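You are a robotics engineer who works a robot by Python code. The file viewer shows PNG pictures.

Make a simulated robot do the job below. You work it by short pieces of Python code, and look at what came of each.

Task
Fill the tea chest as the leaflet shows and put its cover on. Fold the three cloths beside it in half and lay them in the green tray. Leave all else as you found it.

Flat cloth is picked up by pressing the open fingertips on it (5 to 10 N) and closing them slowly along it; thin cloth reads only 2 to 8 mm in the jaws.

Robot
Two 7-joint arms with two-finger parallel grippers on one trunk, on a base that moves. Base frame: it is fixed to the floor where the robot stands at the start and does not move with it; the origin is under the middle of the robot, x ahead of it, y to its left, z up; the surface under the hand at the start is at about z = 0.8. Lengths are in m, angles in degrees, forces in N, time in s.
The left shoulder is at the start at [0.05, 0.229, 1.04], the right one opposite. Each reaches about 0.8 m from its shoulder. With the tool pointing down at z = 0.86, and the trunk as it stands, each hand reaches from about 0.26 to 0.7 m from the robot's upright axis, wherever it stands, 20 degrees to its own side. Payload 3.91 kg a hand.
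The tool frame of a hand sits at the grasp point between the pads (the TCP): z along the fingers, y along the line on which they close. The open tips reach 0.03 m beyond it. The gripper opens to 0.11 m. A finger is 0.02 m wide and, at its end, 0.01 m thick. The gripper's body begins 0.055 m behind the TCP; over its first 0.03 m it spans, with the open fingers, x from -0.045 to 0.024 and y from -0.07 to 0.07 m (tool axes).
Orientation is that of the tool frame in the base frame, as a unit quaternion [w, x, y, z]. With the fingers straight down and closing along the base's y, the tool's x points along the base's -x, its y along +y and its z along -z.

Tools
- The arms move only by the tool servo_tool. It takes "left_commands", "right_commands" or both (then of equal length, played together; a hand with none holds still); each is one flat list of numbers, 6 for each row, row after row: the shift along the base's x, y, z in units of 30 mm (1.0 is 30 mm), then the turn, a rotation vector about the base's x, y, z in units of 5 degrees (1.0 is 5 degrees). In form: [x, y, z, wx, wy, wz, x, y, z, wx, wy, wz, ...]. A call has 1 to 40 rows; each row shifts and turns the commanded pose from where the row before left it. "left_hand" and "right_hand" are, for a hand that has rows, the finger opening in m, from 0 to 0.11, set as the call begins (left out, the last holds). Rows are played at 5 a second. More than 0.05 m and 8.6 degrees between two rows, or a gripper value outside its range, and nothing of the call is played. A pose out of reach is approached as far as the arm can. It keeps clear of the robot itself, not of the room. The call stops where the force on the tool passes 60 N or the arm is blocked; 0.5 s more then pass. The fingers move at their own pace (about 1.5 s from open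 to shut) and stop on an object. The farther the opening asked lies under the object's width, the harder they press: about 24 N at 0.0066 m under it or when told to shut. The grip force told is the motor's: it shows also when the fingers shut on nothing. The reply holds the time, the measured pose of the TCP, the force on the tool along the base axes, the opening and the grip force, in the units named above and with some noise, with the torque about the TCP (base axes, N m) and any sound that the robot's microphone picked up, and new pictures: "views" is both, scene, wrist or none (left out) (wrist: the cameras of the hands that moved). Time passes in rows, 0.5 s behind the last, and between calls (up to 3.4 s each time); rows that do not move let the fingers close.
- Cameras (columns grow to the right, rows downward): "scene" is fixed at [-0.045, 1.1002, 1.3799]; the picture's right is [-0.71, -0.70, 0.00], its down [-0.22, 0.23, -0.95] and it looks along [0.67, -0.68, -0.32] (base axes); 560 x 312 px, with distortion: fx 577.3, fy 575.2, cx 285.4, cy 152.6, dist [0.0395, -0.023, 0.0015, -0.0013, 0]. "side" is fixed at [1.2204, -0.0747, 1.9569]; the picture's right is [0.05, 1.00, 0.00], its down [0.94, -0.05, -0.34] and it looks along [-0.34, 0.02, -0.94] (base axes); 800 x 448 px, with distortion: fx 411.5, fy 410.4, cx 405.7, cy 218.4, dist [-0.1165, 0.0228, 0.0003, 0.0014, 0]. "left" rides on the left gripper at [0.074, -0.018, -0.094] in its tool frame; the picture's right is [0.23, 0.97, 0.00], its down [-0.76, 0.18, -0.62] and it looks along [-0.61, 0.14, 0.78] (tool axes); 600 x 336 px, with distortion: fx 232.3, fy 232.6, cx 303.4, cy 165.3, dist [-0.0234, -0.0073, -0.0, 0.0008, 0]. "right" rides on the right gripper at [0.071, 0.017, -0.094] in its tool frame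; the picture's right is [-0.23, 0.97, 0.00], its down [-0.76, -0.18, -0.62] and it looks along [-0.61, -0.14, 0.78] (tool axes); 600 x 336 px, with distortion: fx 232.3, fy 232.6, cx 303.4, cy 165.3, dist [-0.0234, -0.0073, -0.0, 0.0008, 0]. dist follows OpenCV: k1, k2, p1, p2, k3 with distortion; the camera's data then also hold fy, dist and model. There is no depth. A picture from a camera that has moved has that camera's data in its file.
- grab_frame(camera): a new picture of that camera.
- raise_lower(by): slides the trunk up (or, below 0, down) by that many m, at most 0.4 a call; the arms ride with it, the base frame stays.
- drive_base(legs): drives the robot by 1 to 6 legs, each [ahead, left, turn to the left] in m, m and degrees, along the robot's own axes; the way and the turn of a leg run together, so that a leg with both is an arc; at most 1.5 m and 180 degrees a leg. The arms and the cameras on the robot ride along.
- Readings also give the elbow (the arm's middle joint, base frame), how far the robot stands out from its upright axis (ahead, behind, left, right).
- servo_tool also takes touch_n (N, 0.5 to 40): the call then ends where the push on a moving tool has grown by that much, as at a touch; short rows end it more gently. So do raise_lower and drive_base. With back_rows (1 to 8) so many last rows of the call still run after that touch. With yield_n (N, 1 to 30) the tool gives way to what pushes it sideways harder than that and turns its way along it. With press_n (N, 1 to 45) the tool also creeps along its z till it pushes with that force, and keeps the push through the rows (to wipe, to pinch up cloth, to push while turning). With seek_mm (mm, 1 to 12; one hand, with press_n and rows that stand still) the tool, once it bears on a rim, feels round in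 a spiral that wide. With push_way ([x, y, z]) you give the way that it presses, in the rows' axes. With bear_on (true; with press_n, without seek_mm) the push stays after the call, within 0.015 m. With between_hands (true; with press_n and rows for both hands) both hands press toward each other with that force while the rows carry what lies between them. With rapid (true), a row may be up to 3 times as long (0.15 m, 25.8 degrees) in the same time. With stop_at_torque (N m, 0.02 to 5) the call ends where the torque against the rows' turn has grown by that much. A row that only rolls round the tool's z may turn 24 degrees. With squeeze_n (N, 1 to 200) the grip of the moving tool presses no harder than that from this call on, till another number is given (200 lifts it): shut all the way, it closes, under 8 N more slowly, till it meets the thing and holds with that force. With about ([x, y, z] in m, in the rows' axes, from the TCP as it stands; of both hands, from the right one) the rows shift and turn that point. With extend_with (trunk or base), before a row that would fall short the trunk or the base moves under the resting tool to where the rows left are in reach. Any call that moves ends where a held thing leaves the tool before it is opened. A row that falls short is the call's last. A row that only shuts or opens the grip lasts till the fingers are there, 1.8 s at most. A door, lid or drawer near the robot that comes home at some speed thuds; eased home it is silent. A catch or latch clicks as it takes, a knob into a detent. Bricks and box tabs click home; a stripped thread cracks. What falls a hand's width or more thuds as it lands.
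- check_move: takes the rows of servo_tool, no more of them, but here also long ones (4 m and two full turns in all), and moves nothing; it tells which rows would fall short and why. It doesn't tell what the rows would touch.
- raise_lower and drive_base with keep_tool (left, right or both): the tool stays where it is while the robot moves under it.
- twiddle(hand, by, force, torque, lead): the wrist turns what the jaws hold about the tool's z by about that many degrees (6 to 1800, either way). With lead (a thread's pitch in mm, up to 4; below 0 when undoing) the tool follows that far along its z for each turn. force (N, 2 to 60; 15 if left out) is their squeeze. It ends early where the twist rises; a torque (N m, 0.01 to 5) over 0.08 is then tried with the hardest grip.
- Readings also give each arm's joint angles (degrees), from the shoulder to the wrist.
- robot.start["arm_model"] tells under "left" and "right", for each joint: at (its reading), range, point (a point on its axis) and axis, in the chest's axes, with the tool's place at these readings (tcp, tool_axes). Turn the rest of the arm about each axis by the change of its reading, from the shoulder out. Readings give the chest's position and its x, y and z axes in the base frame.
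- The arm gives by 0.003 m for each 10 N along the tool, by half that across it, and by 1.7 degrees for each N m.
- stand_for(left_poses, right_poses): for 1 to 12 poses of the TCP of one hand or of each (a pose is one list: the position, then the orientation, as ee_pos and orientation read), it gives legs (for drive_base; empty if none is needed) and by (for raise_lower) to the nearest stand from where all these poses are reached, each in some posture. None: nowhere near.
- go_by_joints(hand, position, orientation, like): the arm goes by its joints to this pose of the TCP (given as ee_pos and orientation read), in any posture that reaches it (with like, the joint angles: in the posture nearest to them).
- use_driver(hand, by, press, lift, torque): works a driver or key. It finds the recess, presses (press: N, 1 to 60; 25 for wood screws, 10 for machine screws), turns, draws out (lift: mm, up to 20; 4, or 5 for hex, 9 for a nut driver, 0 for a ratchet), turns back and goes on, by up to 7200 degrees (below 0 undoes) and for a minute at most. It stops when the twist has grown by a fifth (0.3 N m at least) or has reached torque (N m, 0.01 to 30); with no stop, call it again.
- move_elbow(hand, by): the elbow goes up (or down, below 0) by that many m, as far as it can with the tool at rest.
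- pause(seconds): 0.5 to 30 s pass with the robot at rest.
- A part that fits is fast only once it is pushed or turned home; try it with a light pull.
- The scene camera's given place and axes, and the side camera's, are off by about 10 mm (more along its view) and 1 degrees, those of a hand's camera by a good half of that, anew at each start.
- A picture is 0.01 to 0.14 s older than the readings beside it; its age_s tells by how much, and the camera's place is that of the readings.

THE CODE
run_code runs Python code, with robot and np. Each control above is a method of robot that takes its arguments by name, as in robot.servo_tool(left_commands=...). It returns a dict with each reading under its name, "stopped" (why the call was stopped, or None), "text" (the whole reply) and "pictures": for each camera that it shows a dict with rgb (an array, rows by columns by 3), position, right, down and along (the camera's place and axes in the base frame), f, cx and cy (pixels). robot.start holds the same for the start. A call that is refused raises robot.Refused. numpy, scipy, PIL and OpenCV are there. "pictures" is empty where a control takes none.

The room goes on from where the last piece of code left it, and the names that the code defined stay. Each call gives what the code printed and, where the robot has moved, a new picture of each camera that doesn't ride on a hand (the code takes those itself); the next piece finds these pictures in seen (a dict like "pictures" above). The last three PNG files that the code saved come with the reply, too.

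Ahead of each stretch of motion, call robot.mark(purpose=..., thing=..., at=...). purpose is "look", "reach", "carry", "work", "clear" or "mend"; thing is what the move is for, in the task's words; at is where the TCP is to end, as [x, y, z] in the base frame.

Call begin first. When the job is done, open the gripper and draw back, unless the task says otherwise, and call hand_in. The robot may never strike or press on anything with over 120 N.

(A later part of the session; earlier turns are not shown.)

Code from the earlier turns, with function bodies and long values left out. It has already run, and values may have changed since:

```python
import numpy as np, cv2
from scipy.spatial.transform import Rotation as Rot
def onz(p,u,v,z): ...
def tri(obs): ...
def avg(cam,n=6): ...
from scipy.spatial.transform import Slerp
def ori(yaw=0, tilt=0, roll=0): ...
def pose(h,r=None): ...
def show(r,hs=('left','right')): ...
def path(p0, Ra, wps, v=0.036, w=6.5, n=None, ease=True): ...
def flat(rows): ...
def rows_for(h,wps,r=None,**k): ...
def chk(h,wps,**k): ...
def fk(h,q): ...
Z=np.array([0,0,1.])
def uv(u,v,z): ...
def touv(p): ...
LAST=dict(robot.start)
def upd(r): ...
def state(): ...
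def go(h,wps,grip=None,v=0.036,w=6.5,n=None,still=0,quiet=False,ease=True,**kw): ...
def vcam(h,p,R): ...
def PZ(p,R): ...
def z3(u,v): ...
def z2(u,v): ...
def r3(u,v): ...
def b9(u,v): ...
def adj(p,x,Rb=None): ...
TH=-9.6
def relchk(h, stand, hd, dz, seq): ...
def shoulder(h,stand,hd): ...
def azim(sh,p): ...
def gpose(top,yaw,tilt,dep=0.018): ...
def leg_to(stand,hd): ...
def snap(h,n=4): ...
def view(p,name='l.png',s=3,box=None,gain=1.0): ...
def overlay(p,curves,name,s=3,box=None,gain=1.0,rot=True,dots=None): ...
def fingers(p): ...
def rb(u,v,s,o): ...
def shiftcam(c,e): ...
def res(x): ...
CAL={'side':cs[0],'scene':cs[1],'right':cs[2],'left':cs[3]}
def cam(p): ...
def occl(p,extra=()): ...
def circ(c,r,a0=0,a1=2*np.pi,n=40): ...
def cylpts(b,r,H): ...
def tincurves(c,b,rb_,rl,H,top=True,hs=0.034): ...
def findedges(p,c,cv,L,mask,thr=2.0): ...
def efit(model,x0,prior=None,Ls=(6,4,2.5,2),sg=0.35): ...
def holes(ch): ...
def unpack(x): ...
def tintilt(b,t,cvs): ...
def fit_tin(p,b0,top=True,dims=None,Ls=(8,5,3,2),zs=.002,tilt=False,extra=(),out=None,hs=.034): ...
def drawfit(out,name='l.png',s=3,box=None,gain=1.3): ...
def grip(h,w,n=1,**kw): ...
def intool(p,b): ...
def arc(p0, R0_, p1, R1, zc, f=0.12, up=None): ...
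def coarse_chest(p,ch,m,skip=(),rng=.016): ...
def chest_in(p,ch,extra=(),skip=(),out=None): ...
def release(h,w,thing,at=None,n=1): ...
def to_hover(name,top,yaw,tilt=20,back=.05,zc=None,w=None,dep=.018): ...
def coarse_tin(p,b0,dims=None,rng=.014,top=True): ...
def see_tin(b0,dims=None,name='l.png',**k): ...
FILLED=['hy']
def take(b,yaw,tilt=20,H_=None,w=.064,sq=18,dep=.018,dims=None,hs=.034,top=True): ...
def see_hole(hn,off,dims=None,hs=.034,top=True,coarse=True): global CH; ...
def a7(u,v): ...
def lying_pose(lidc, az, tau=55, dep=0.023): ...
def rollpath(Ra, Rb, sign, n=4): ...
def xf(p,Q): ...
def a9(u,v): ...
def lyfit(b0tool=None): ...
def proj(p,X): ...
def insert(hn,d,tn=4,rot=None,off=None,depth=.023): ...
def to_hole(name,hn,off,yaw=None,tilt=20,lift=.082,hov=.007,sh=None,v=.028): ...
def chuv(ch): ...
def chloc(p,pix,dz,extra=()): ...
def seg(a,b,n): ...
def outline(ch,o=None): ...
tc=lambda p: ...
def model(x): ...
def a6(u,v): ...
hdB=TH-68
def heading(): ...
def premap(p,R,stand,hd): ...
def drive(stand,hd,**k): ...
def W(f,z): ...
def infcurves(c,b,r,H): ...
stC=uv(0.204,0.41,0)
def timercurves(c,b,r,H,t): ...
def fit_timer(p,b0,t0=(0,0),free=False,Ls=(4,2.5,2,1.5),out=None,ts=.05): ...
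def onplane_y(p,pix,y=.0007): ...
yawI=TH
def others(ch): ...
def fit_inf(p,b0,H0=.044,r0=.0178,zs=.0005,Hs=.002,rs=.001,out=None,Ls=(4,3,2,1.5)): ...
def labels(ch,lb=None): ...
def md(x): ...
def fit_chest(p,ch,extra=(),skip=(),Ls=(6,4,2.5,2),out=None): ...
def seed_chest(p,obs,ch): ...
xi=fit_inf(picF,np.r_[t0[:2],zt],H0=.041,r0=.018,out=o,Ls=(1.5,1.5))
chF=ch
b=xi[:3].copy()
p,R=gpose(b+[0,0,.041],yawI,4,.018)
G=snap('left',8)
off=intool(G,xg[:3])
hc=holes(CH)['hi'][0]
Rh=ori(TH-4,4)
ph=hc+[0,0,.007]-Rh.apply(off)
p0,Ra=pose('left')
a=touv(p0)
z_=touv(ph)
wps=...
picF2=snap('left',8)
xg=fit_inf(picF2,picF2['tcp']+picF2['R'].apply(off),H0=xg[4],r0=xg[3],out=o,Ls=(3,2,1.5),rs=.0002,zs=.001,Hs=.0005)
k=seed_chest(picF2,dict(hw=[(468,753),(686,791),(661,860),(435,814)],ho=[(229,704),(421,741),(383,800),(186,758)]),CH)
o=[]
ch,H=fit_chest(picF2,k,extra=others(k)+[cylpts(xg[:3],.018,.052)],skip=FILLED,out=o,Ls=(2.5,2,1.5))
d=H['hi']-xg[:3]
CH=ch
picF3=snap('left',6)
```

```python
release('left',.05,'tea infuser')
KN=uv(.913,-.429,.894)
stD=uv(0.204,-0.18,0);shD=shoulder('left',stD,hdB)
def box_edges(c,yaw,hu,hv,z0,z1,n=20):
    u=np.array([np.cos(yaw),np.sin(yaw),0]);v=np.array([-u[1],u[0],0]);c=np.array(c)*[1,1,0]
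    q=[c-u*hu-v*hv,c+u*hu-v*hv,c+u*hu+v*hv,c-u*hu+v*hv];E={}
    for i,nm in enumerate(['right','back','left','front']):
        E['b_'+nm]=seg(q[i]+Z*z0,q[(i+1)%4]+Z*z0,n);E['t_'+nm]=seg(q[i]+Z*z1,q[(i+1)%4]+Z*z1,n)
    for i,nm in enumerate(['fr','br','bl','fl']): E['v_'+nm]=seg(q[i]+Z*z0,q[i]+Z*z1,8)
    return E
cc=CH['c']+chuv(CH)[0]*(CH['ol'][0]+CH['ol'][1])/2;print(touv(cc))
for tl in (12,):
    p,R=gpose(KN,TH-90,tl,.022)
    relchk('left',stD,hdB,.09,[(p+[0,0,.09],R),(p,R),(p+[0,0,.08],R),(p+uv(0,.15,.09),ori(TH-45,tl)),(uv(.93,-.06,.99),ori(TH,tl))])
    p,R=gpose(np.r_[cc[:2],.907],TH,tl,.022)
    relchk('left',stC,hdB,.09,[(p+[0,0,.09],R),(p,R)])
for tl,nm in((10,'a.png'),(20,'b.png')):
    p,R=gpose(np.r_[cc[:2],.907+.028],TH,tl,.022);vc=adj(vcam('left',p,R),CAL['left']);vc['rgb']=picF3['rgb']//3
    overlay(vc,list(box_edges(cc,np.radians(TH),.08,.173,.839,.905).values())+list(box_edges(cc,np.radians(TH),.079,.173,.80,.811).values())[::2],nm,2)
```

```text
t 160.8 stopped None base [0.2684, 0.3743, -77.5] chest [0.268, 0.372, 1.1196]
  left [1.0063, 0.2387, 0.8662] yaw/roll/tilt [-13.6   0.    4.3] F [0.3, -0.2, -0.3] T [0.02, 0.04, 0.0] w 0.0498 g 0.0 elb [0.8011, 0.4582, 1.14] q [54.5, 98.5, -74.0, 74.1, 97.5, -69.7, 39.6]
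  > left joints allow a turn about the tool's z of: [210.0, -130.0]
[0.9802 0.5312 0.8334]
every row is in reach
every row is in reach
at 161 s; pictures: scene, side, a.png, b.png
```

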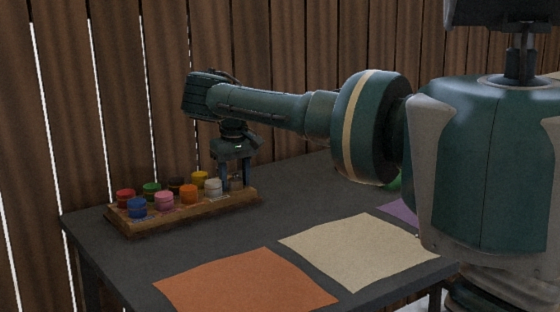

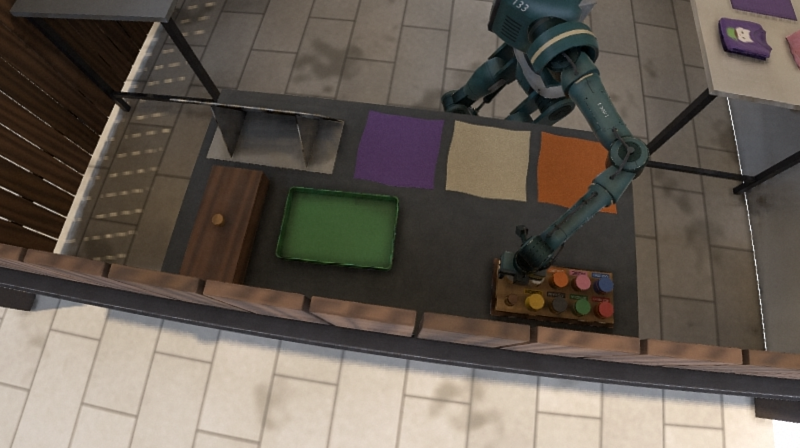

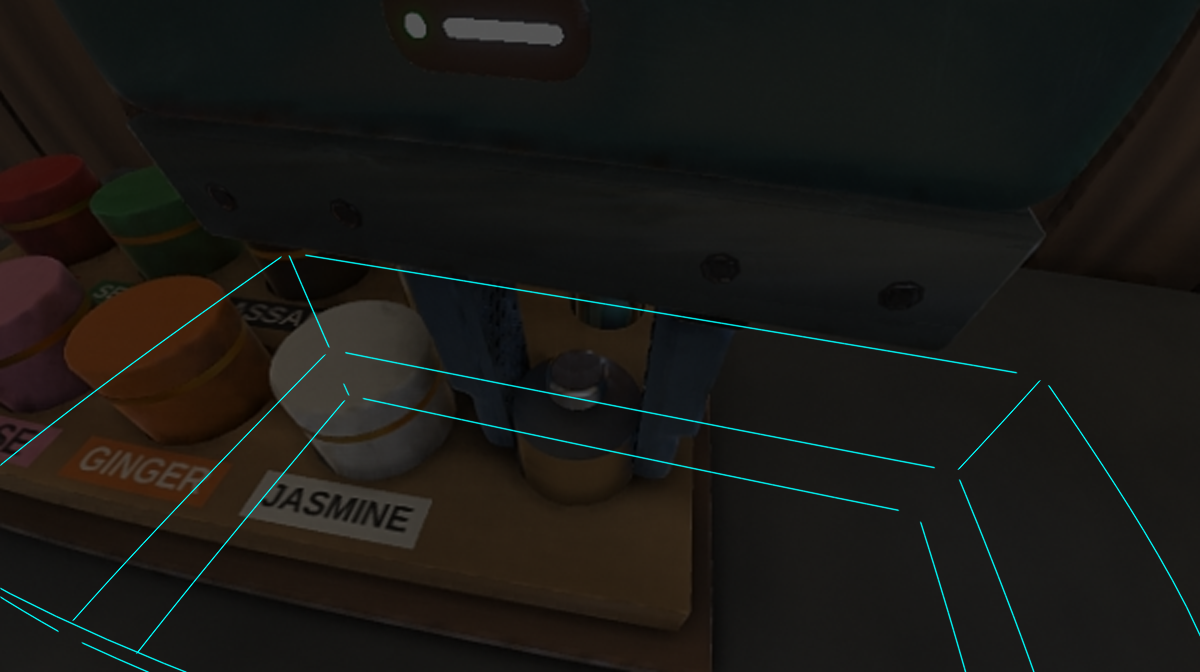

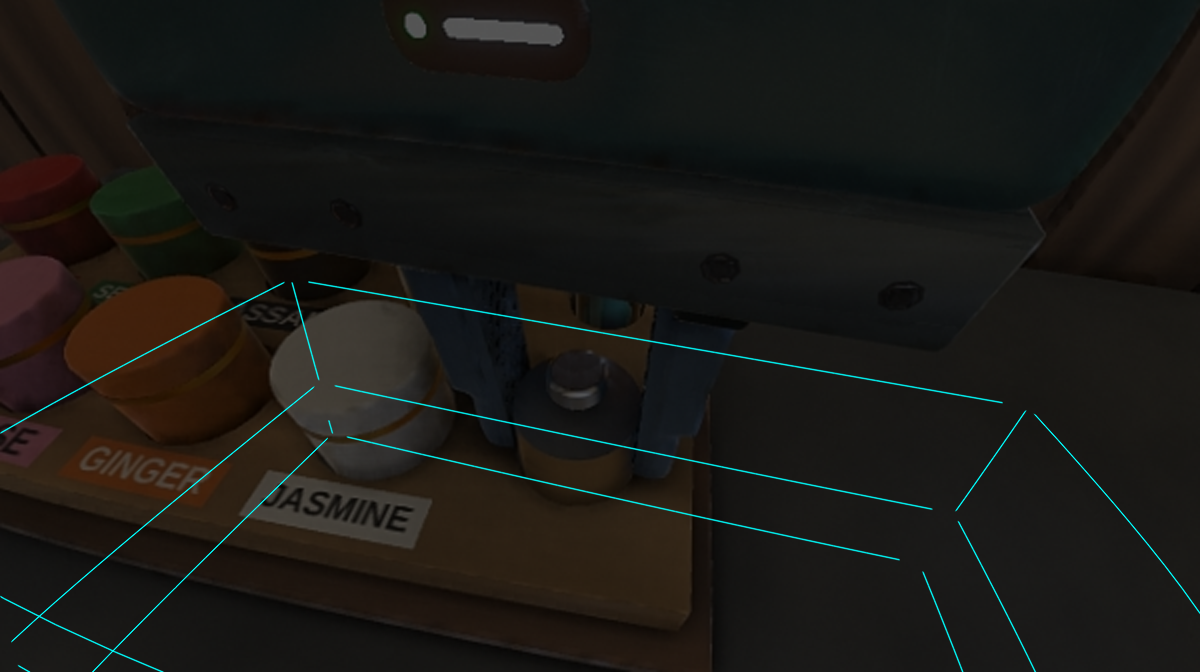

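```python
p,R=gpose(KN,TH-90,12,.022);ph=p-R.apply([0,0,.085]);
pp,RR=premap(ph-[0,0,.09],R,stD,hdB);p0,Ra=pose('left');print(touv(pp))
robot.mark(purpose='reach',thing='cover of the tea chest',at=p.tolist())
sl=Slerp([0,1],Rot.concatenate([Ra,RR]))
wps=[(p0+[0,0,.045],sl(.03)),(p0+(pp-p0)*.4*[1,1,0]+[0,0,.055],sl(.35)),(pp+[0,0,.008],RR)] if 0 else [(p0+[0,0,.045],sl(.03)),(p0+(pp-p0)*np.array([.4,.4,0])+[0,0,.055],sl(.35)),(pp+[0,0,.008],RR)]
r=go('left',wps,grip=.06)
r=upd(robot.raise_lower(by=.09));show(r,('left',))
S0=avg('side',16);C0=avg('scene',16)
def clear_easel(r):
    cp=np.array(r['chest position']);ax=np.array(r['chest axes']).T
    _,_,pts=fk('left',r['left_joint angles']);pts=cp+pts@ax.T;return pts
pts=clear_easel(LAST);sh_=stD-np.array(LAST['chest position'])*[1,1,0]
print('arm at D',[touv(q+sh_) for q in pts[[1,3,5]]])
```

```text
[0.9115 0.1849 0.8945]
t 164.6 stopped None base [0.2684, 0.3743, -77.5] chest [0.2681, 0.372, 1.1196]
  left [0.9294, 0.0297, 0.9021] yaw/roll/tilt [-99.6   0.1  12. ] F [0.3, -0.2, -0.3] T [0.02, 0.06, -0.01] w 0.0597 g 0.2 elb [0.809, 0.3409, 1.08] q [62.0, 73.5, -57.4, 67.2, 86.9, -81.8, -31.0]
  > left joints allow a turn about the tool's z of: [140.0, -200.0]
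t 166.2 stopped None base [0.2684, 0.3743, -77.5] chest [0.2682, 0.3721, 1.2097]
  left [0.9293, 0.0302, 0.9917] yaw/roll/tilt [-99.4   0.1  12. ] F [0.2, -0.4, -0.4] T [0.05, 0.04, -0.02] w 0.0597 g 0.0 elb [0.8091, 0.342, 1.173] q [63.6, 74.0, -60.1, 67.4, 87.8, -81.0, -30.9]
arm at D [array([ 0.435 , -0.1403,  1.2097]), array([ 0.7427, -0.119 ,  1.1732]), array([ 0.9126, -0.367 ,  1.1772])]
at 166 s; pictures: scene, side
```

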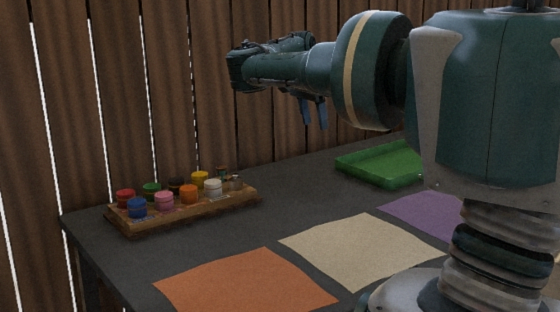

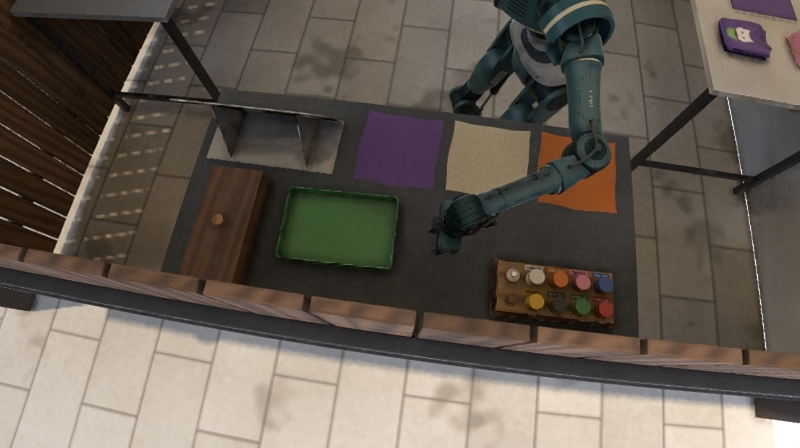

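```python
r=drive(stD,hdB)
picK=snap('left',8);view(picK,gain=1.3)
```

```text
leg [ 0.549 -0.22  -0.069]
t 169.6 stopped None base [0.174, -0.2094, -77.4] chest [0.172, -0.2056, 1.2097]
  left [0.8345, -0.5453, 0.993] yaw/roll/tilt [-99.3   0.1  12.1] F [0.3, -0.2, -0.2] T [0.03, 0.05, -0.01] w 0.0597 g 0.1 elb [0.714, -0.2341, 1.1731] q [63.7, 74.0, -60.0, 67.4, 87.8, -81.1, -30.8]
  right [-0.1501, -0.652, 1.2306] yaw/roll/tilt [-85.9   0.1  37.1] F [-0.5, -0.2, 0.2] T [0.05, -0.07, 0.05] w 0.11 g 0.0 elb [-0.3439, -0.372, 1.214] q [118.2, 93.4, -78.1, 125.7, -91.8, 95.2, -141.0]
stand [ 0.2039 -0.174   1.2097] -67.76181849808239
at 170 s; pictures: scene, side, l.png
```

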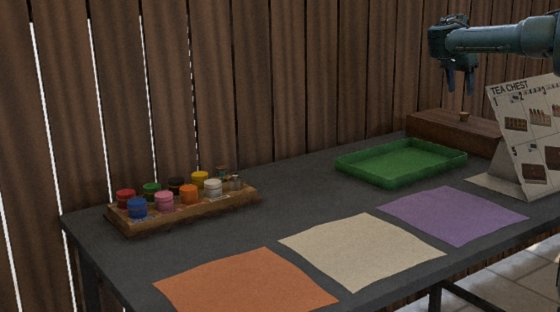

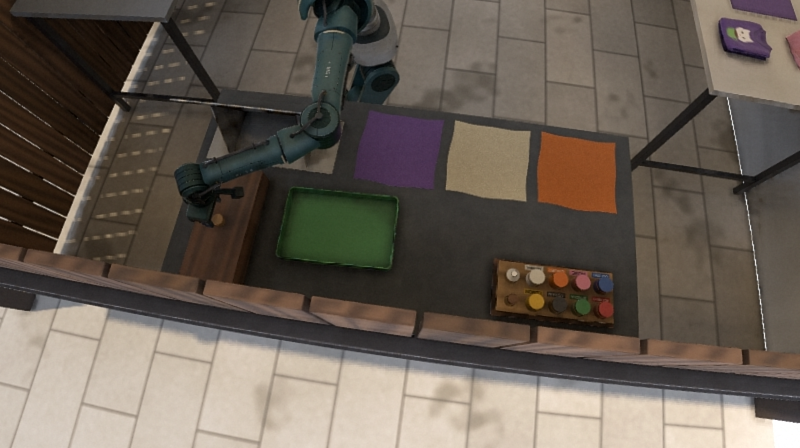

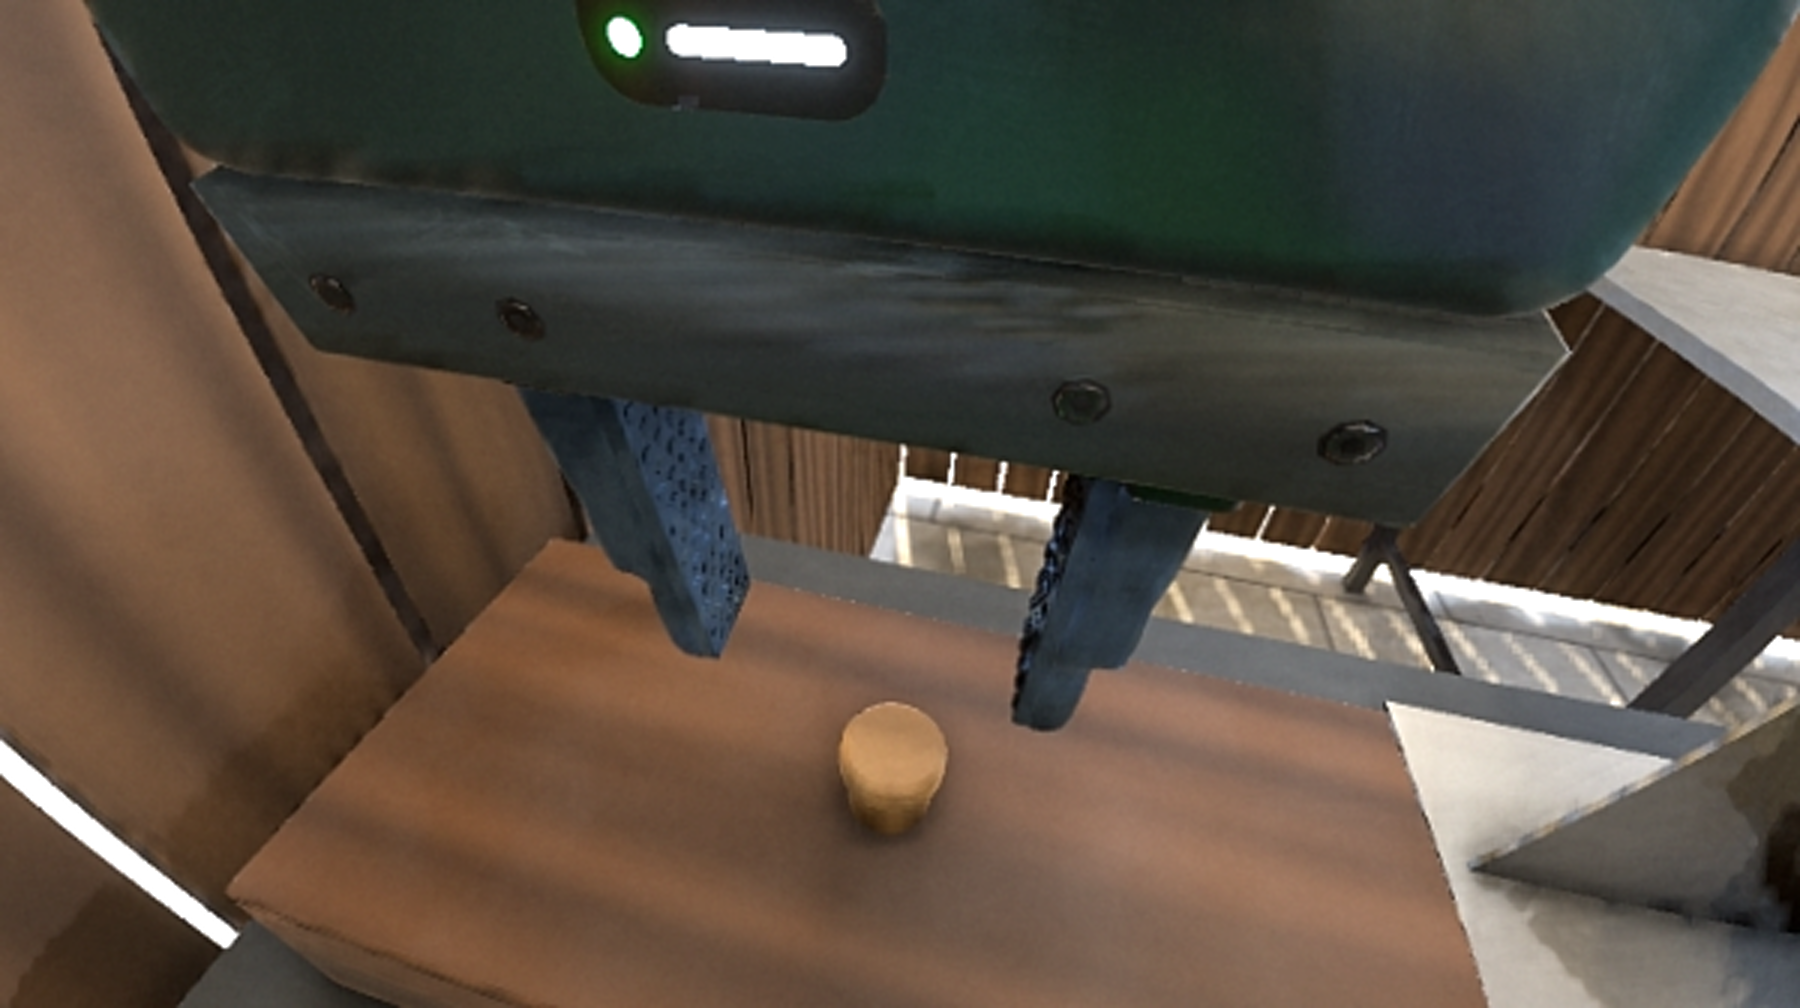

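```python
c=cam(picK)
for z in(.86,.865): print(z,[touv(onz(c,*r3(*a),z)) for a in[(552,538),(1388,712),(228,892)]])
k0=onz(c,*r3(893,746),.894);print('knob',touv(k0))
p,R=gpose(k0,TH-90,12,.022)
r=go('left',[(p-R.apply([0,0,.032]),R)],v=.022)
picK2=snap('left',8);view(picK2,gain=1.3);view(picK2,'a.png',10,(250,180,350,280),1.5)
```

```text
0.86 [array([ 1.0906, -0.5147,  0.86  ]), array([ 0.7338, -0.5105,  0.86  ]), array([ 1.0906, -0.3515,  0.86  ])]
0.865 [array([ 1.086, -0.51 ,  0.865]), array([ 0.7375, -0.5059,  0.865 ]), array([ 1.086 , -0.3506,  0.865 ])]
knob [ 0.9113 -0.4283  0.894 ]
t 171.2 stopped None base [0.174, -0.2098, -77.4] chest [0.172, -0.2065, 1.2096]
  left [0.8289, -0.5649, 0.9319] yaw/roll/tilt [-99.3   0.1  12. ] F [0.5, -0.5, -0.1] T [0.07, 0.06, -0.02] w 0.0597 g 0.1 elb [0.7069, -0.2561, 1.1511] q [58.6, 68.7, -61.1, 62.3, 86.9, -74.0, -31.9]
  > left joints allow a turn about the tool's z of: [140.0, -200.0]
at 171 s; pictures: scene, side, l.png, a.png
```

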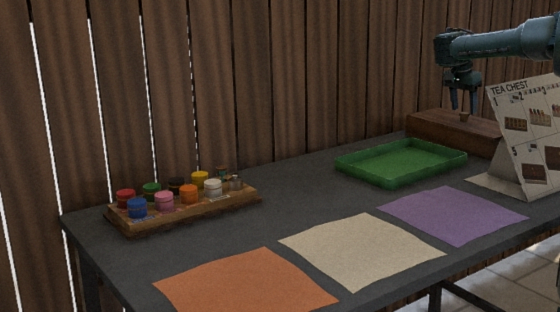

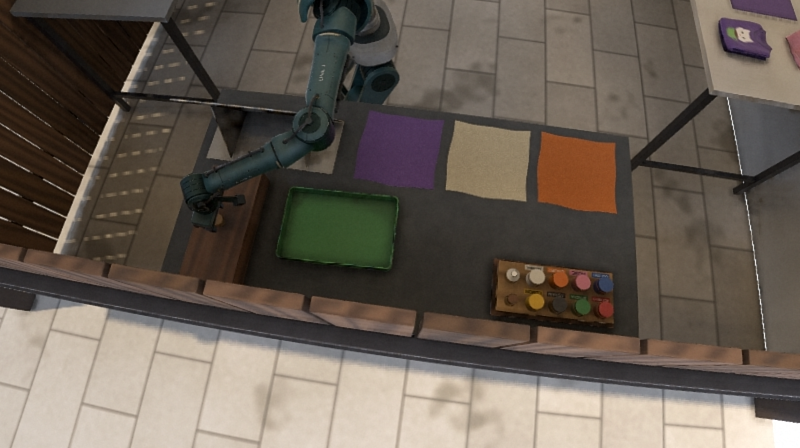

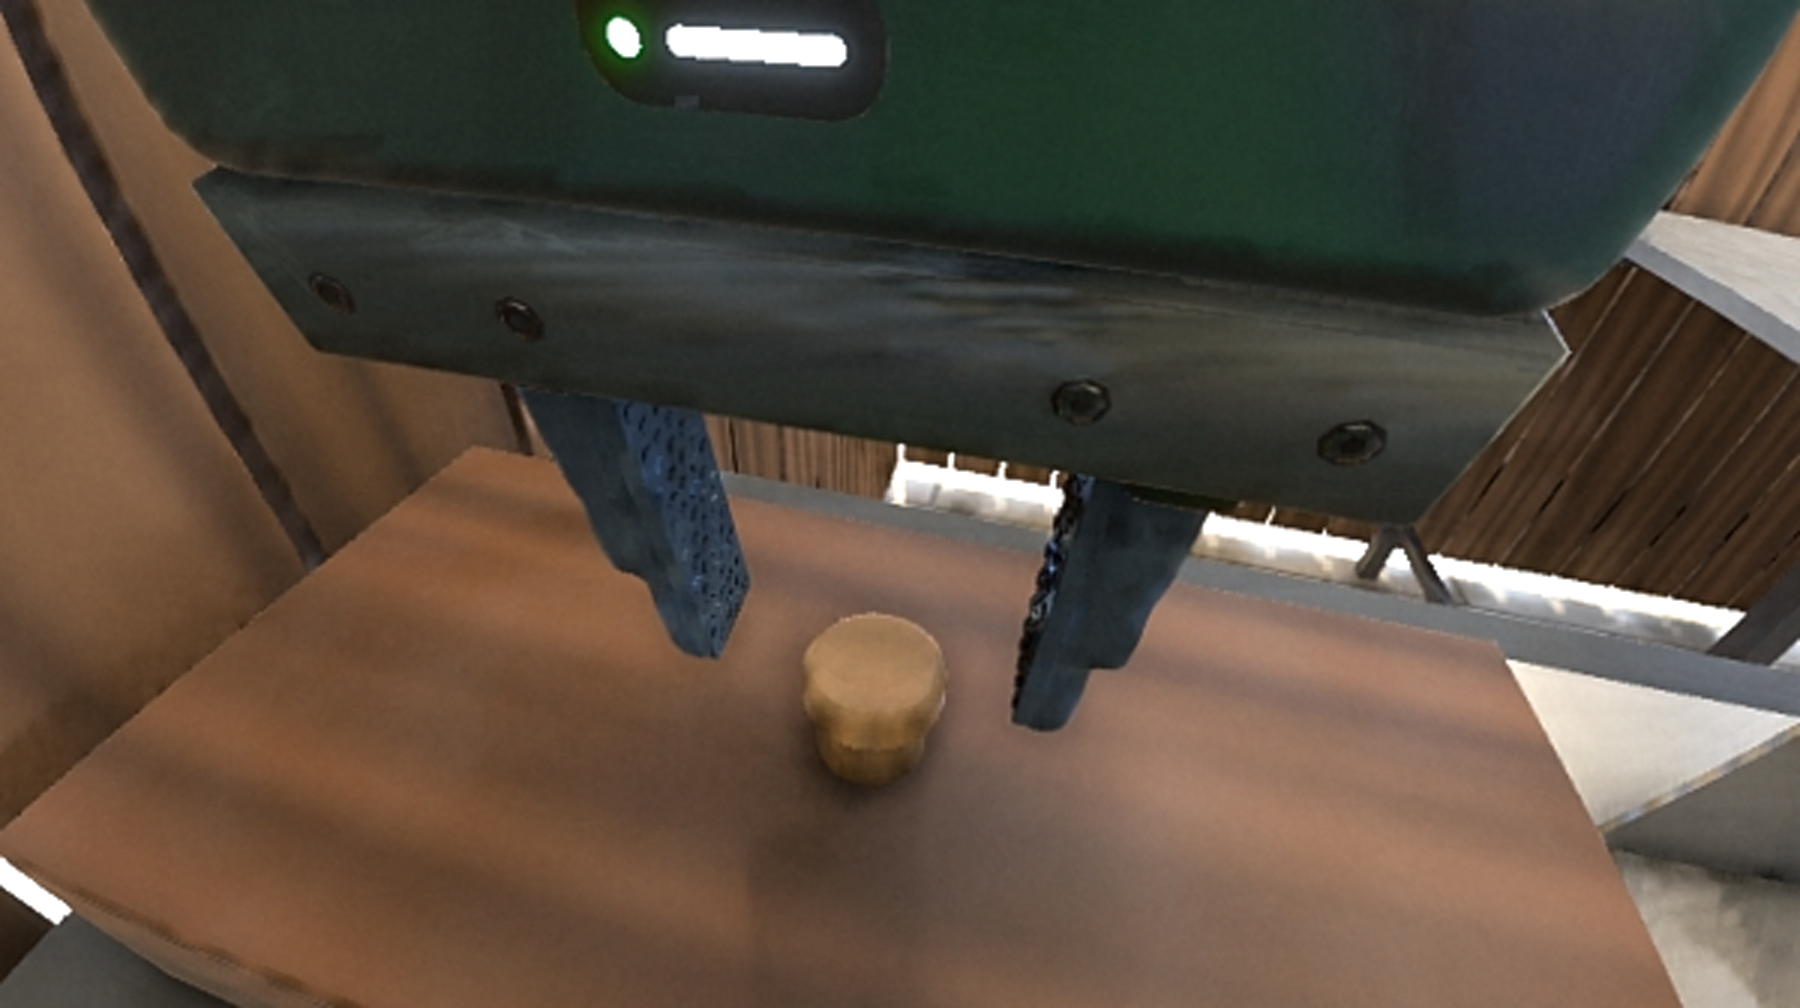

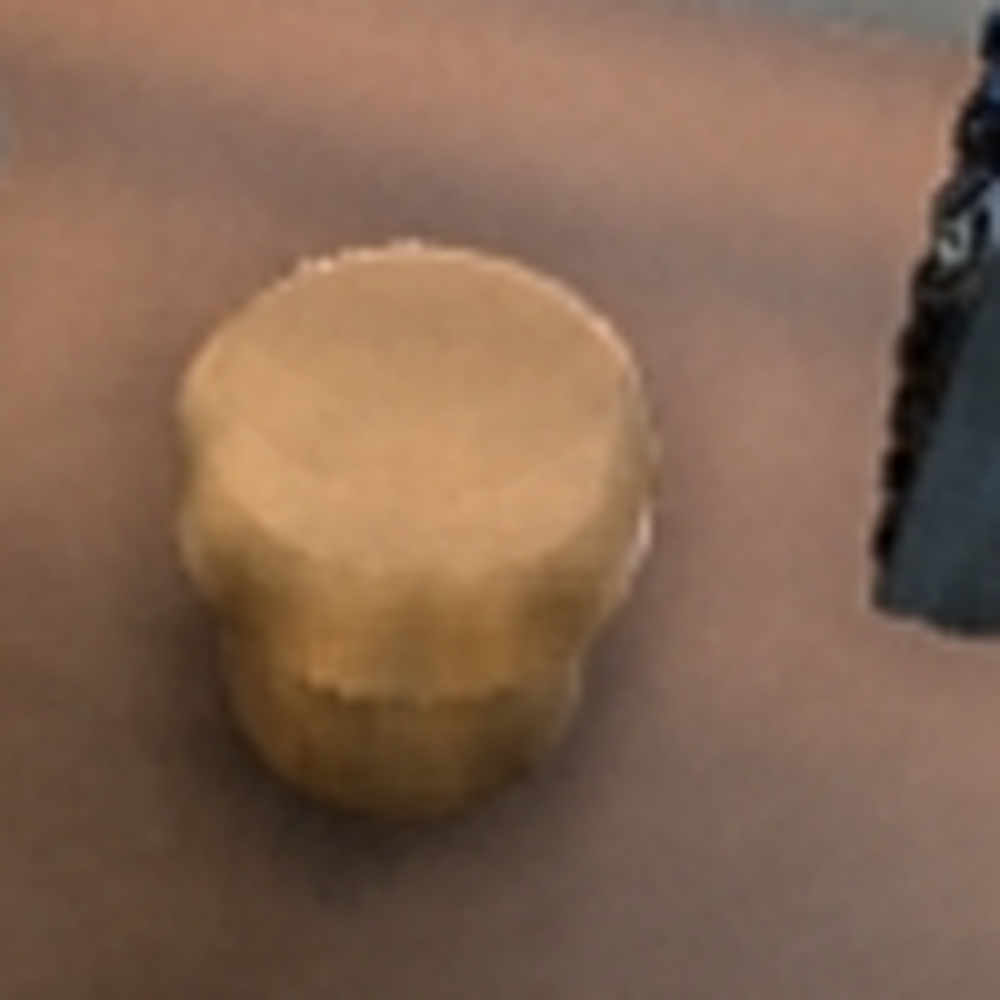

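```python
def topedges(x,hu,hv,H=.066,keys=('t_back','t_left','t_right','t_front'),n=40):
    # x: top centre(3), yaw (of the short axis, pointing away from the camera), tilt x,y
    E=box_edges(x[:3],x[3],hu,hv,x[2]-H,x[2],n);R=Rot.from_rotvec([x[4],x[5],0])
    return [x[:3]+R.apply(E[k]-x[:3]) for k in keys]
pk=[(p,cam(p),occl(p)) for p in(picK,picK2)]
def md(x): return [(p,c,cv,m) for p,c,m in pk for cv in topedges(x[:6],x[6],x[7])]
x,F,s_=efit(md,np.r_[uv(.912,-.429,.865),np.radians(TH-90.5),0,0,.0795,.1742],lambda x:x[4:6]/.01,Ls=(6,4,3,2));print(x,touv(x[:3]),np.degrees(x[3:6]),np.median(abs(s_.fun))*.35)
XC=x.copy();o=list(zip(md(x),F));drawfit(o[:4],'a.png');drawfit(o[4:],'b.png')
X,e=tri([(cam(picK),*r3(893,746)),(cam(picK2),*rb(410,410,10,(250,180)))]);print(touv(X),e)
def md(y):
    o=[]
    for p,c,m in pk:
        d=c['position']-y[:3];az=np.arctan2(d[1],d[0]);o.append((p,c,circ(y[:3],y[3],az+1.5,az+2*np.pi-1.5,30),m))
    return o
y,F,s_=efit(md,np.r_[X,.0145],Ls=(3,2,1.5));print('knob',y,touv(y[:3]),np.median(abs(s_.fun))*.35)
```

```text
[ 0.8265 -0.5753  0.865  -1.7442  0.0025 -0.0132  0.0793  0.1743] [ 0.9109 -0.4294  0.865 ] [-99.9372   0.1423  -0.7571] 0.19927651686685846
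[ 0.9113 -0.4267  0.8963] [array([ 0.2, -0.1]), array([-0.3,  0.1])]
knob [ 0.8272 -0.5754  0.8921  0.0156] [ 0.9115 -0.4294  0.8921] 0.11754241197242936
at 171 s; pictures: a.png, b.png
```

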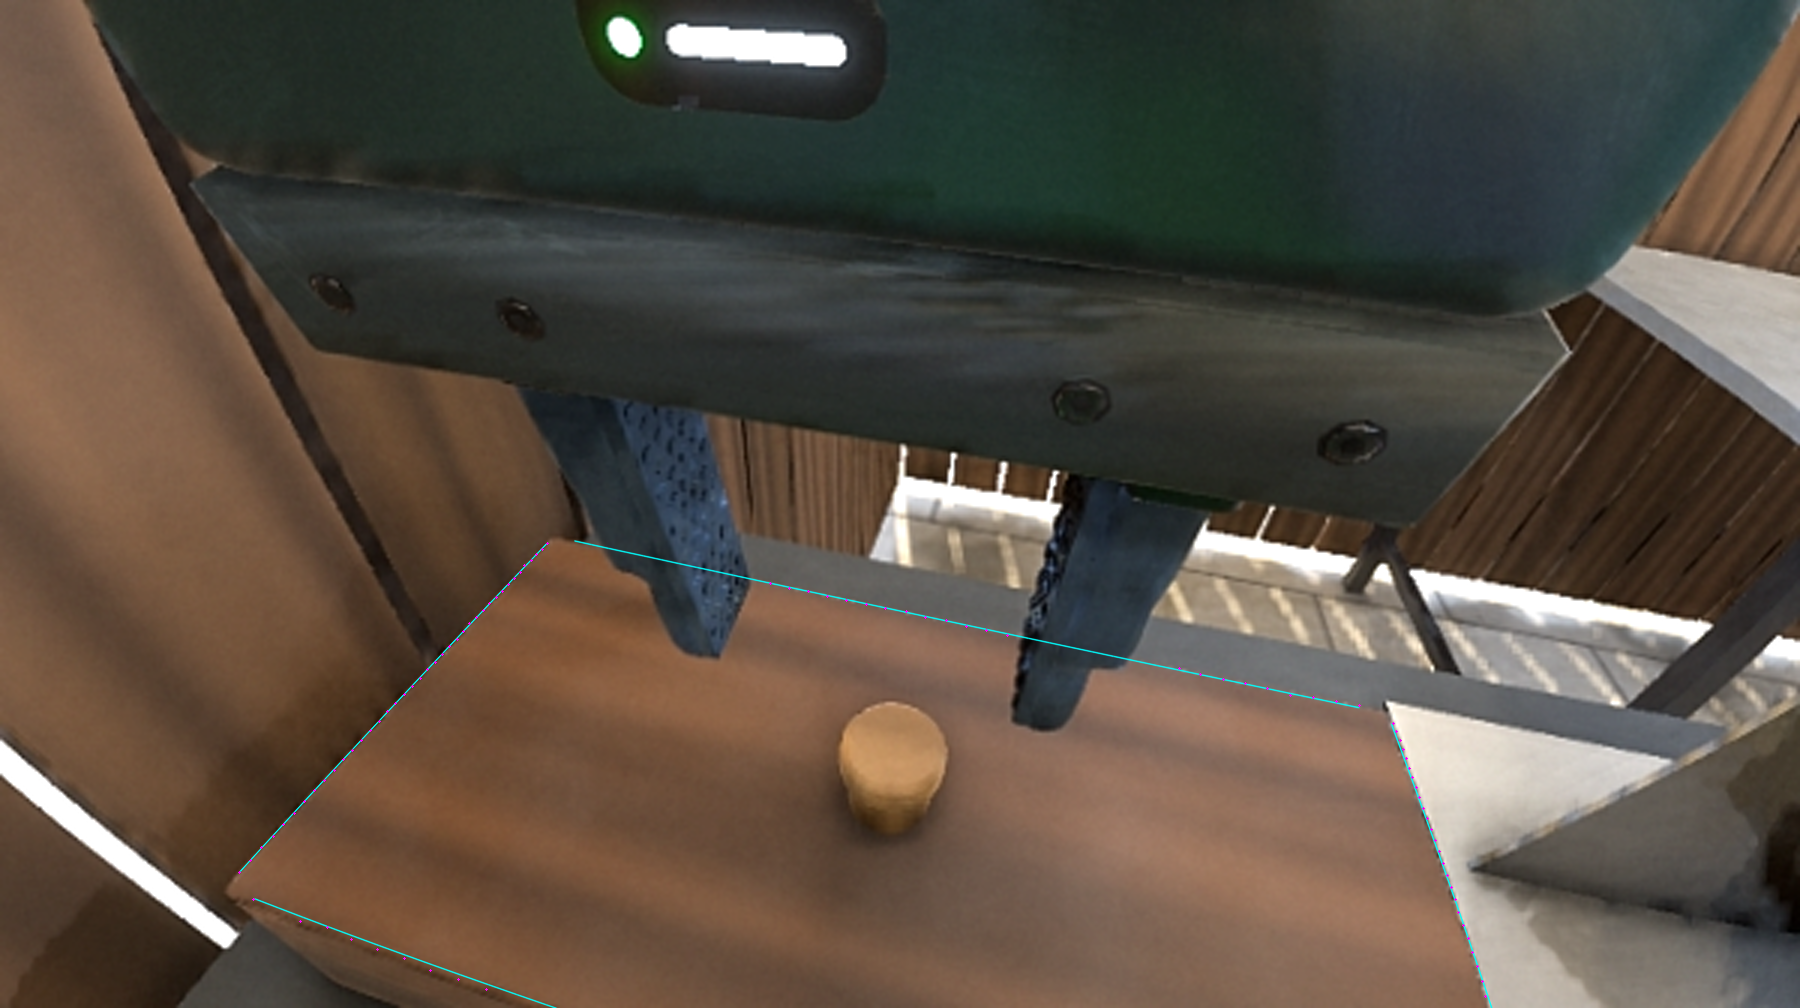

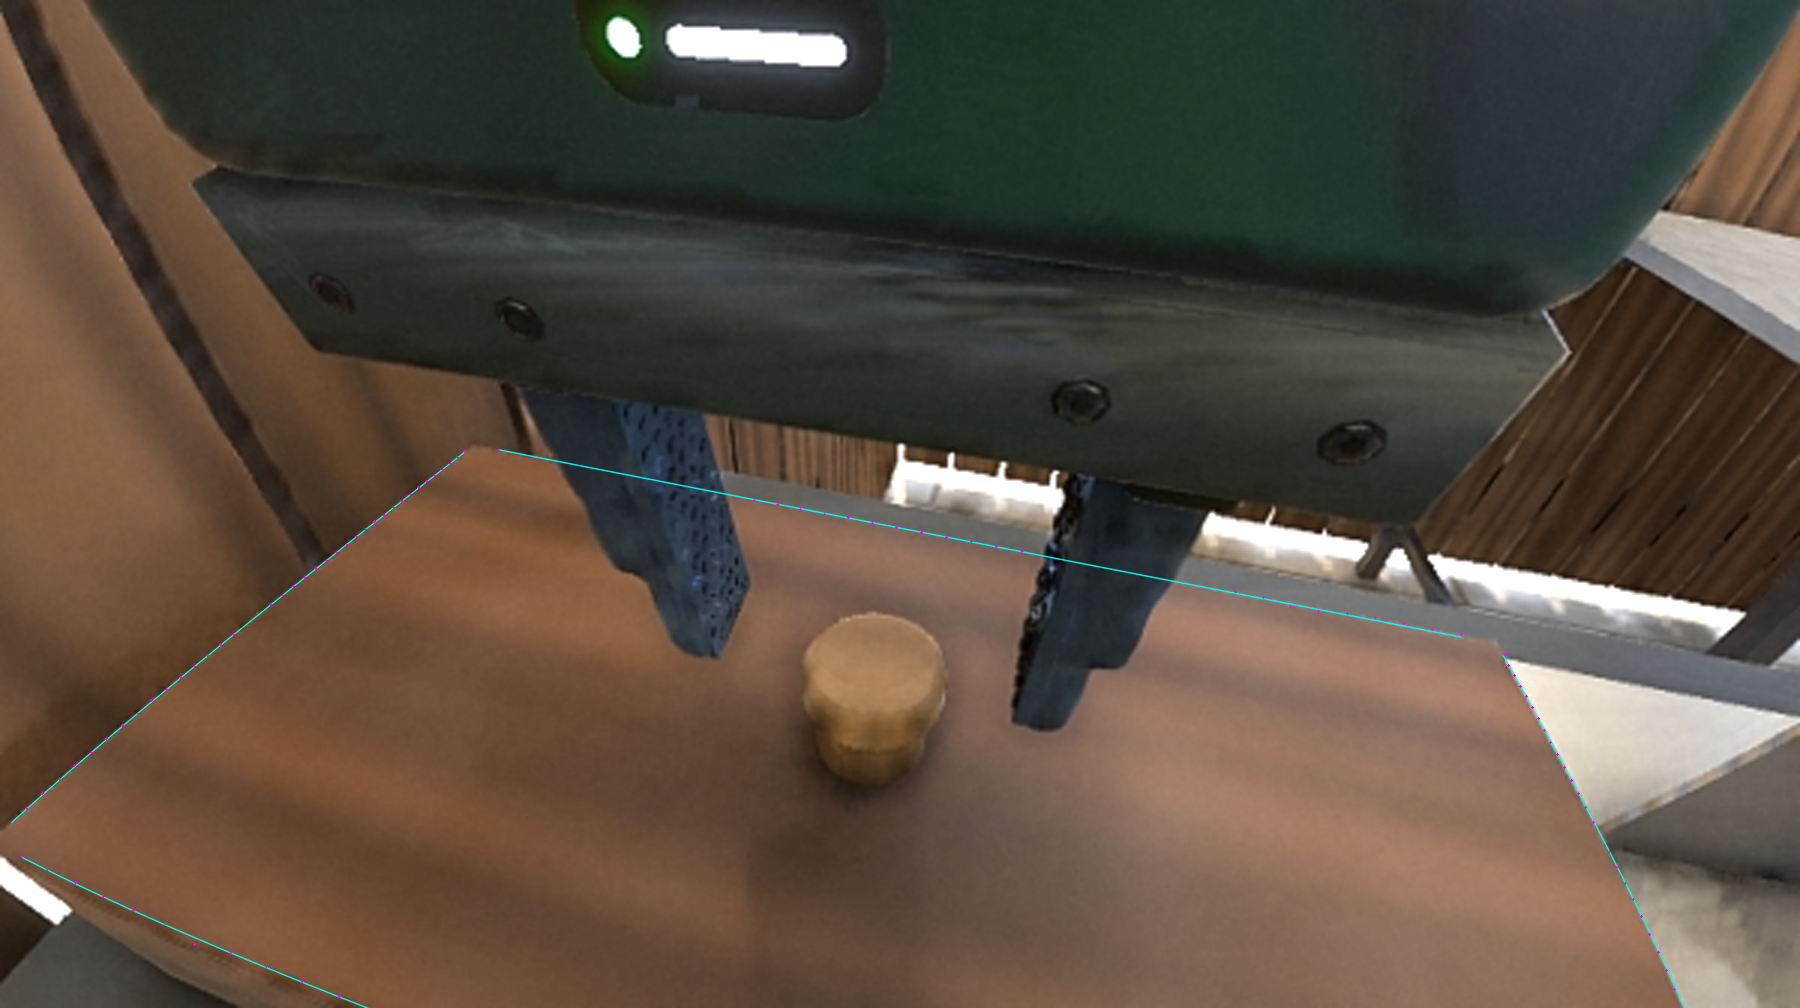

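```python
HU,HV=XC[6],XC[7]
R=ori(np.degrees(XC[3])+.3,12);head=np.r_[(XC[:2]+y[:2])/2,.889];p=head-R.apply([0,0,.03-.0185/np.cos(np.radians(12))])
r=go('left',[(p,R)],v=.016,grip=.05,quiet=True)
r=grip('left',0.0,squeeze_n=200)
def fit_cover(p,x0,out=None,Ls=(5,3,2,1.5)):
    c=cam(p);m=occl(p)
    def md(x): return [(p,c,cv,m) for cv in topedges(x,HU,HV)]
    x,F,s_=efit(md,x0,lambda x:np.r_[(x[:3]-x0[:3])/.003,(x[3:]-x0[3:])/.02],Ls=Ls)
    print('cover',x[:3],'yaw/tilt',np.degrees(x[3:]),'tool',intool(p,x[:3]),'n',sum(f[2].sum() for f in F),'res',round(np.median(abs(s_.fun))*.35,2))
    if out is not None: out+=list(zip(md(x),F))
    return x
def Rcov(x): return Rot.from_rotvec([x[4],x[5],0])*Rot.from_euler('z',x[3])
def x_of(c,Rm):
    n=Rm.apply([0,0,1]);k=np.cross(Z,n);T=Rot.from_rotvec(k/np.linalg.norm(k)*np.arcsin(np.linalg.norm(k)));return np.r_[c,(T.inv()*Rm).as_rotvec()[2],T.as_rotvec()[:2]]
picK3=snap('left',8);xk3=fit_cover(picK3,XC[:6].copy())
cOff=intool(picK3,xk3[:3]);cRot=picK3['R'].inv()*Rcov(xk3)
F0=np.array(LAST['left_force'])
robot.mark(purpose='carry',thing='cover of the tea chest',at=[float(cc[0]),float(cc[1]),.915])
p0,_=pose('left');r=go('left',[(p0+[0,0,.022],None)],v=.008)
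def cover_now(out=None,**k):
    p=snap('left',8);return p,fit_cover(p,x_of(p['tcp']+p['R'].apply(cOff),p['R']*cRot),out=out,**k)
o=[];picK4,xk4=cover_now(o);drawfit(o)
print('turn in grip',(picK4['R'].inv()*Rcov(xk4)*cRot.inv()).as_rotvec(degrees=True))
```

```text
t 173.1 stopped None base [0.174, -0.2098, -77.4] chest [0.1719, -0.2064, 1.2097]
  left [0.8271, -0.5723, 0.9011] yaw/roll/tilt [-99.8   0.   11.6] F [0.3, 1.0, 2.1] T [0.04, -0.05, 0.0] w 0.0312 g 24.2 elb [0.702, -0.2699, 1.137] q [56.6, 65.1, -61.4, 57.7, 86.3, -71.3, -34.0]
  > left joints allow a turn about the tool's z of: [130.0, -200.0]
cover [ 0.8292 -0.5752  0.8657] yaw/tilt [-100.1708    0.1536   -0.242 ] tool [0.0047 0.0025 0.0352] n 80 res 0.14
t 174.6 stopped None base [0.174, -0.2098, -77.4] chest [0.1725, -0.2068, 1.2096]
  left [0.8271, -0.5732, 0.9219] yaw/roll/tilt [-99.8  -0.1  11.6] F [0.1, -0.2, -4.6] T [0.02, 0.03, -0.01] w 0.0312 g 23.7 elb [0.7041, -0.2672, 1.144] q [58.3, 66.3, -60.6, 59.6, 85.9, -74.1, -33.0]
  > left joints allow a turn about the tool's z of: [140.0, -200.0]
cover [ 0.8306 -0.5766  0.8869] yaw/tilt [-99.9238   0.3801   0.3512] tool [0.0043 0.0041 0.0348] n 79 res 0.18
turn in grip [ 0.3988  0.1362 -0.3519]
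at 175 s; pictures: scene, side, l.png
```

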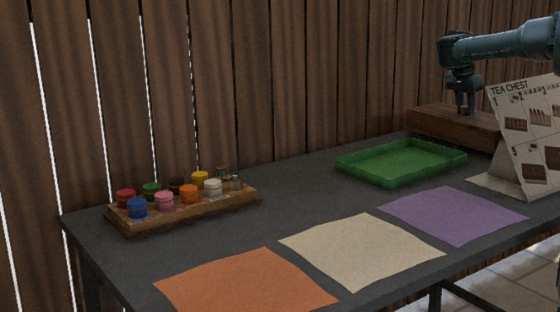

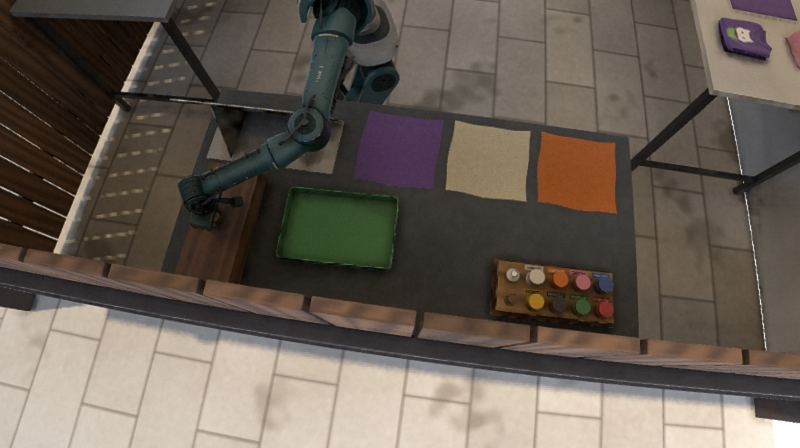

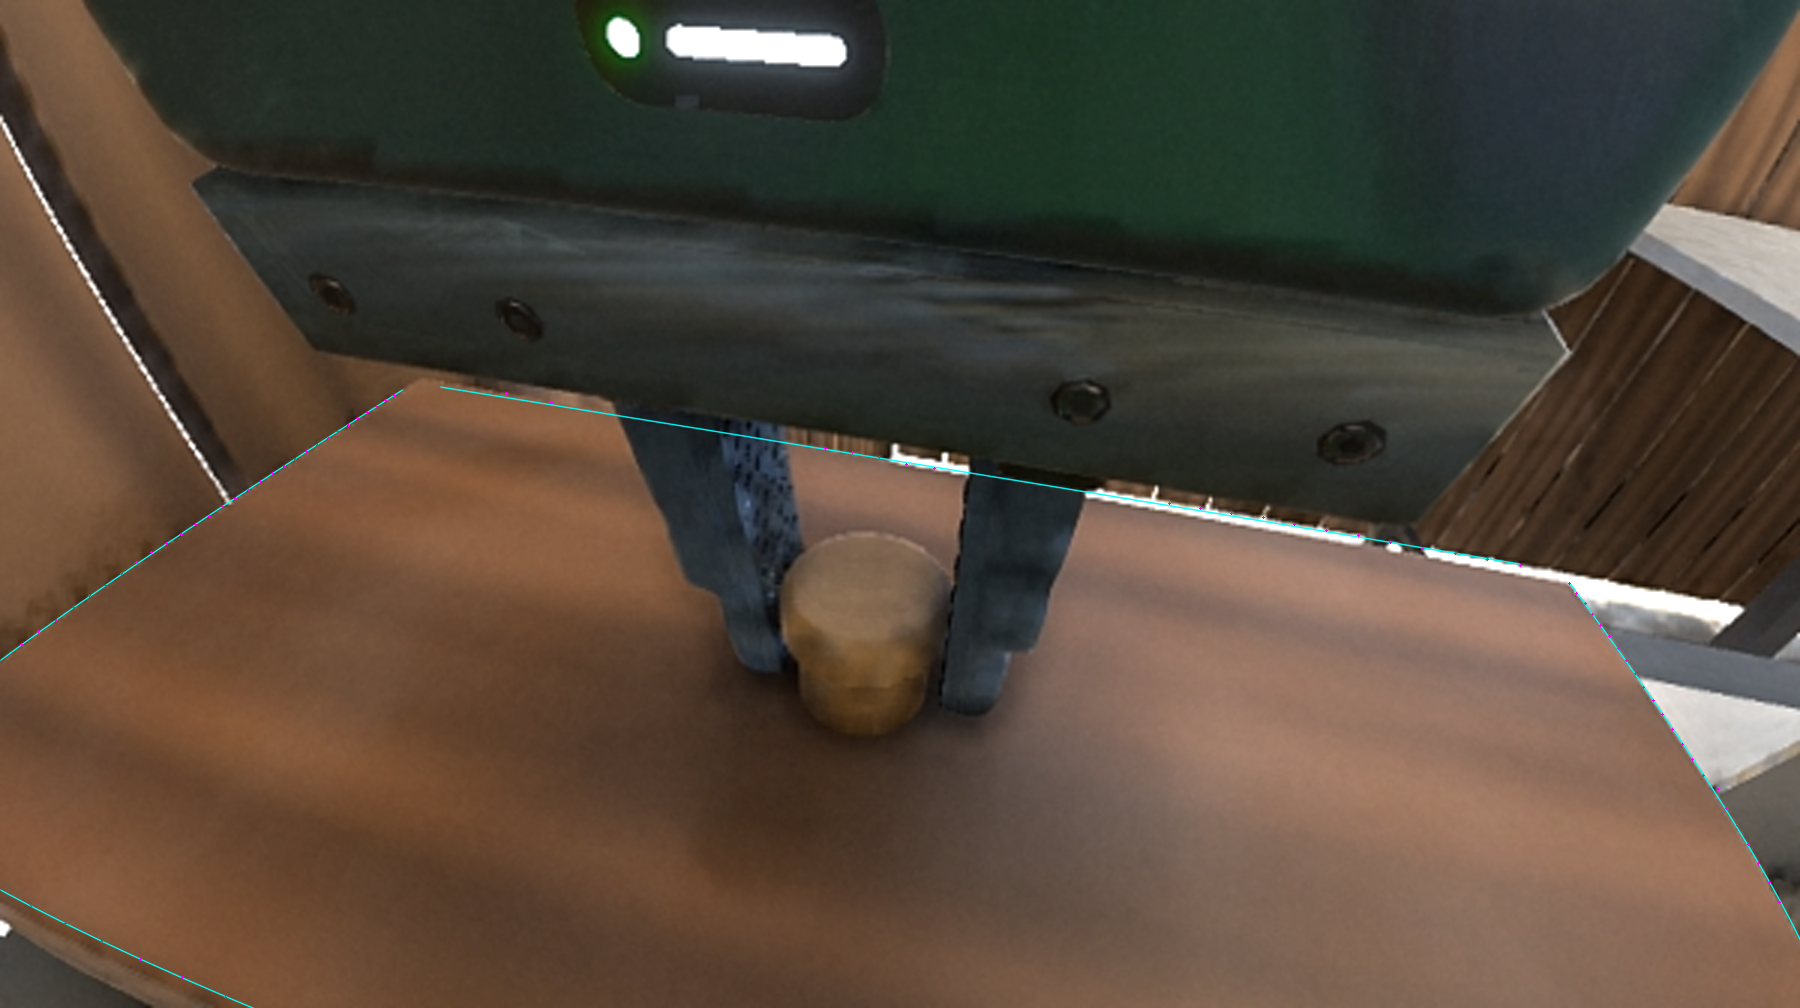

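```python
cOff=np.array([.0046,.0006,.0352])
p0,Ra=pose('left');dy=(np.radians(-9.5)-xk4[3]);Rh=Rot.from_euler('z',dy)*Ra
ph=np.r_[cc[:2],.895+.066]-Rh.apply(cOff);pp,RR=premap(ph,Rh,stC,hdB);print(touv(pp),np.degrees(dy))
sl=Slerp([0,1],Rot.concatenate([Ra,RR]));a=touv(p0);z_=touv(pp)
wps=[(uv(a[0],a[1]+.005,a[2]+.04),sl(.02)),(uv(a[0]+.003,a[1]+.09,z_[2]-.012),sl(.25)),(uv(a[0]+.02,a[1]+.24,z_[2]),sl(.72)),(pp,RR)]
r=chk('left',wps,v=.024,w=4.5)
if r['text'].startswith('every'):
    r=go('left',wps,v=.024,w=4.5)
    o=[];picK5,xk5=cover_now(o);drawfit(o)
    print('turn in grip',(picK5['R'].inv()*Rcov(xk5)*cRot.inv()).as_rotvec(degrees=True))
```

```text
[ 0.9777 -0.0513  0.9964] 90.423750520743
24 every row is in reach
t 179.7 stopped None base [0.174, -0.2098, -77.4] chest [0.1726, -0.2067, 1.2094]
  left [0.9564, -0.2131, 0.9973] yaw/roll/tilt [-9.5 -0.1 11.8] F [0.2, -0.2, -4.5] T [0.03, 0.0, 0.0] w 0.0312 g 24.1 elb [0.6729, -0.061, 1.2781] q [52.1, 113.9, -80.6, 73.7, 106.7, -59.7, 27.5]
  > left joints allow a turn about the tool's z of: [200.0, -150.0]
cover [ 0.9585 -0.2119  0.9619] yaw/tilt [-10.0317   0.3937   0.0019] tool [0.0054 0.0016 0.0351] n 76 res 0.14
turn in grip [-0.2102  0.0678  0.2248]
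at 180 s; pictures: scene, side, l.png
```

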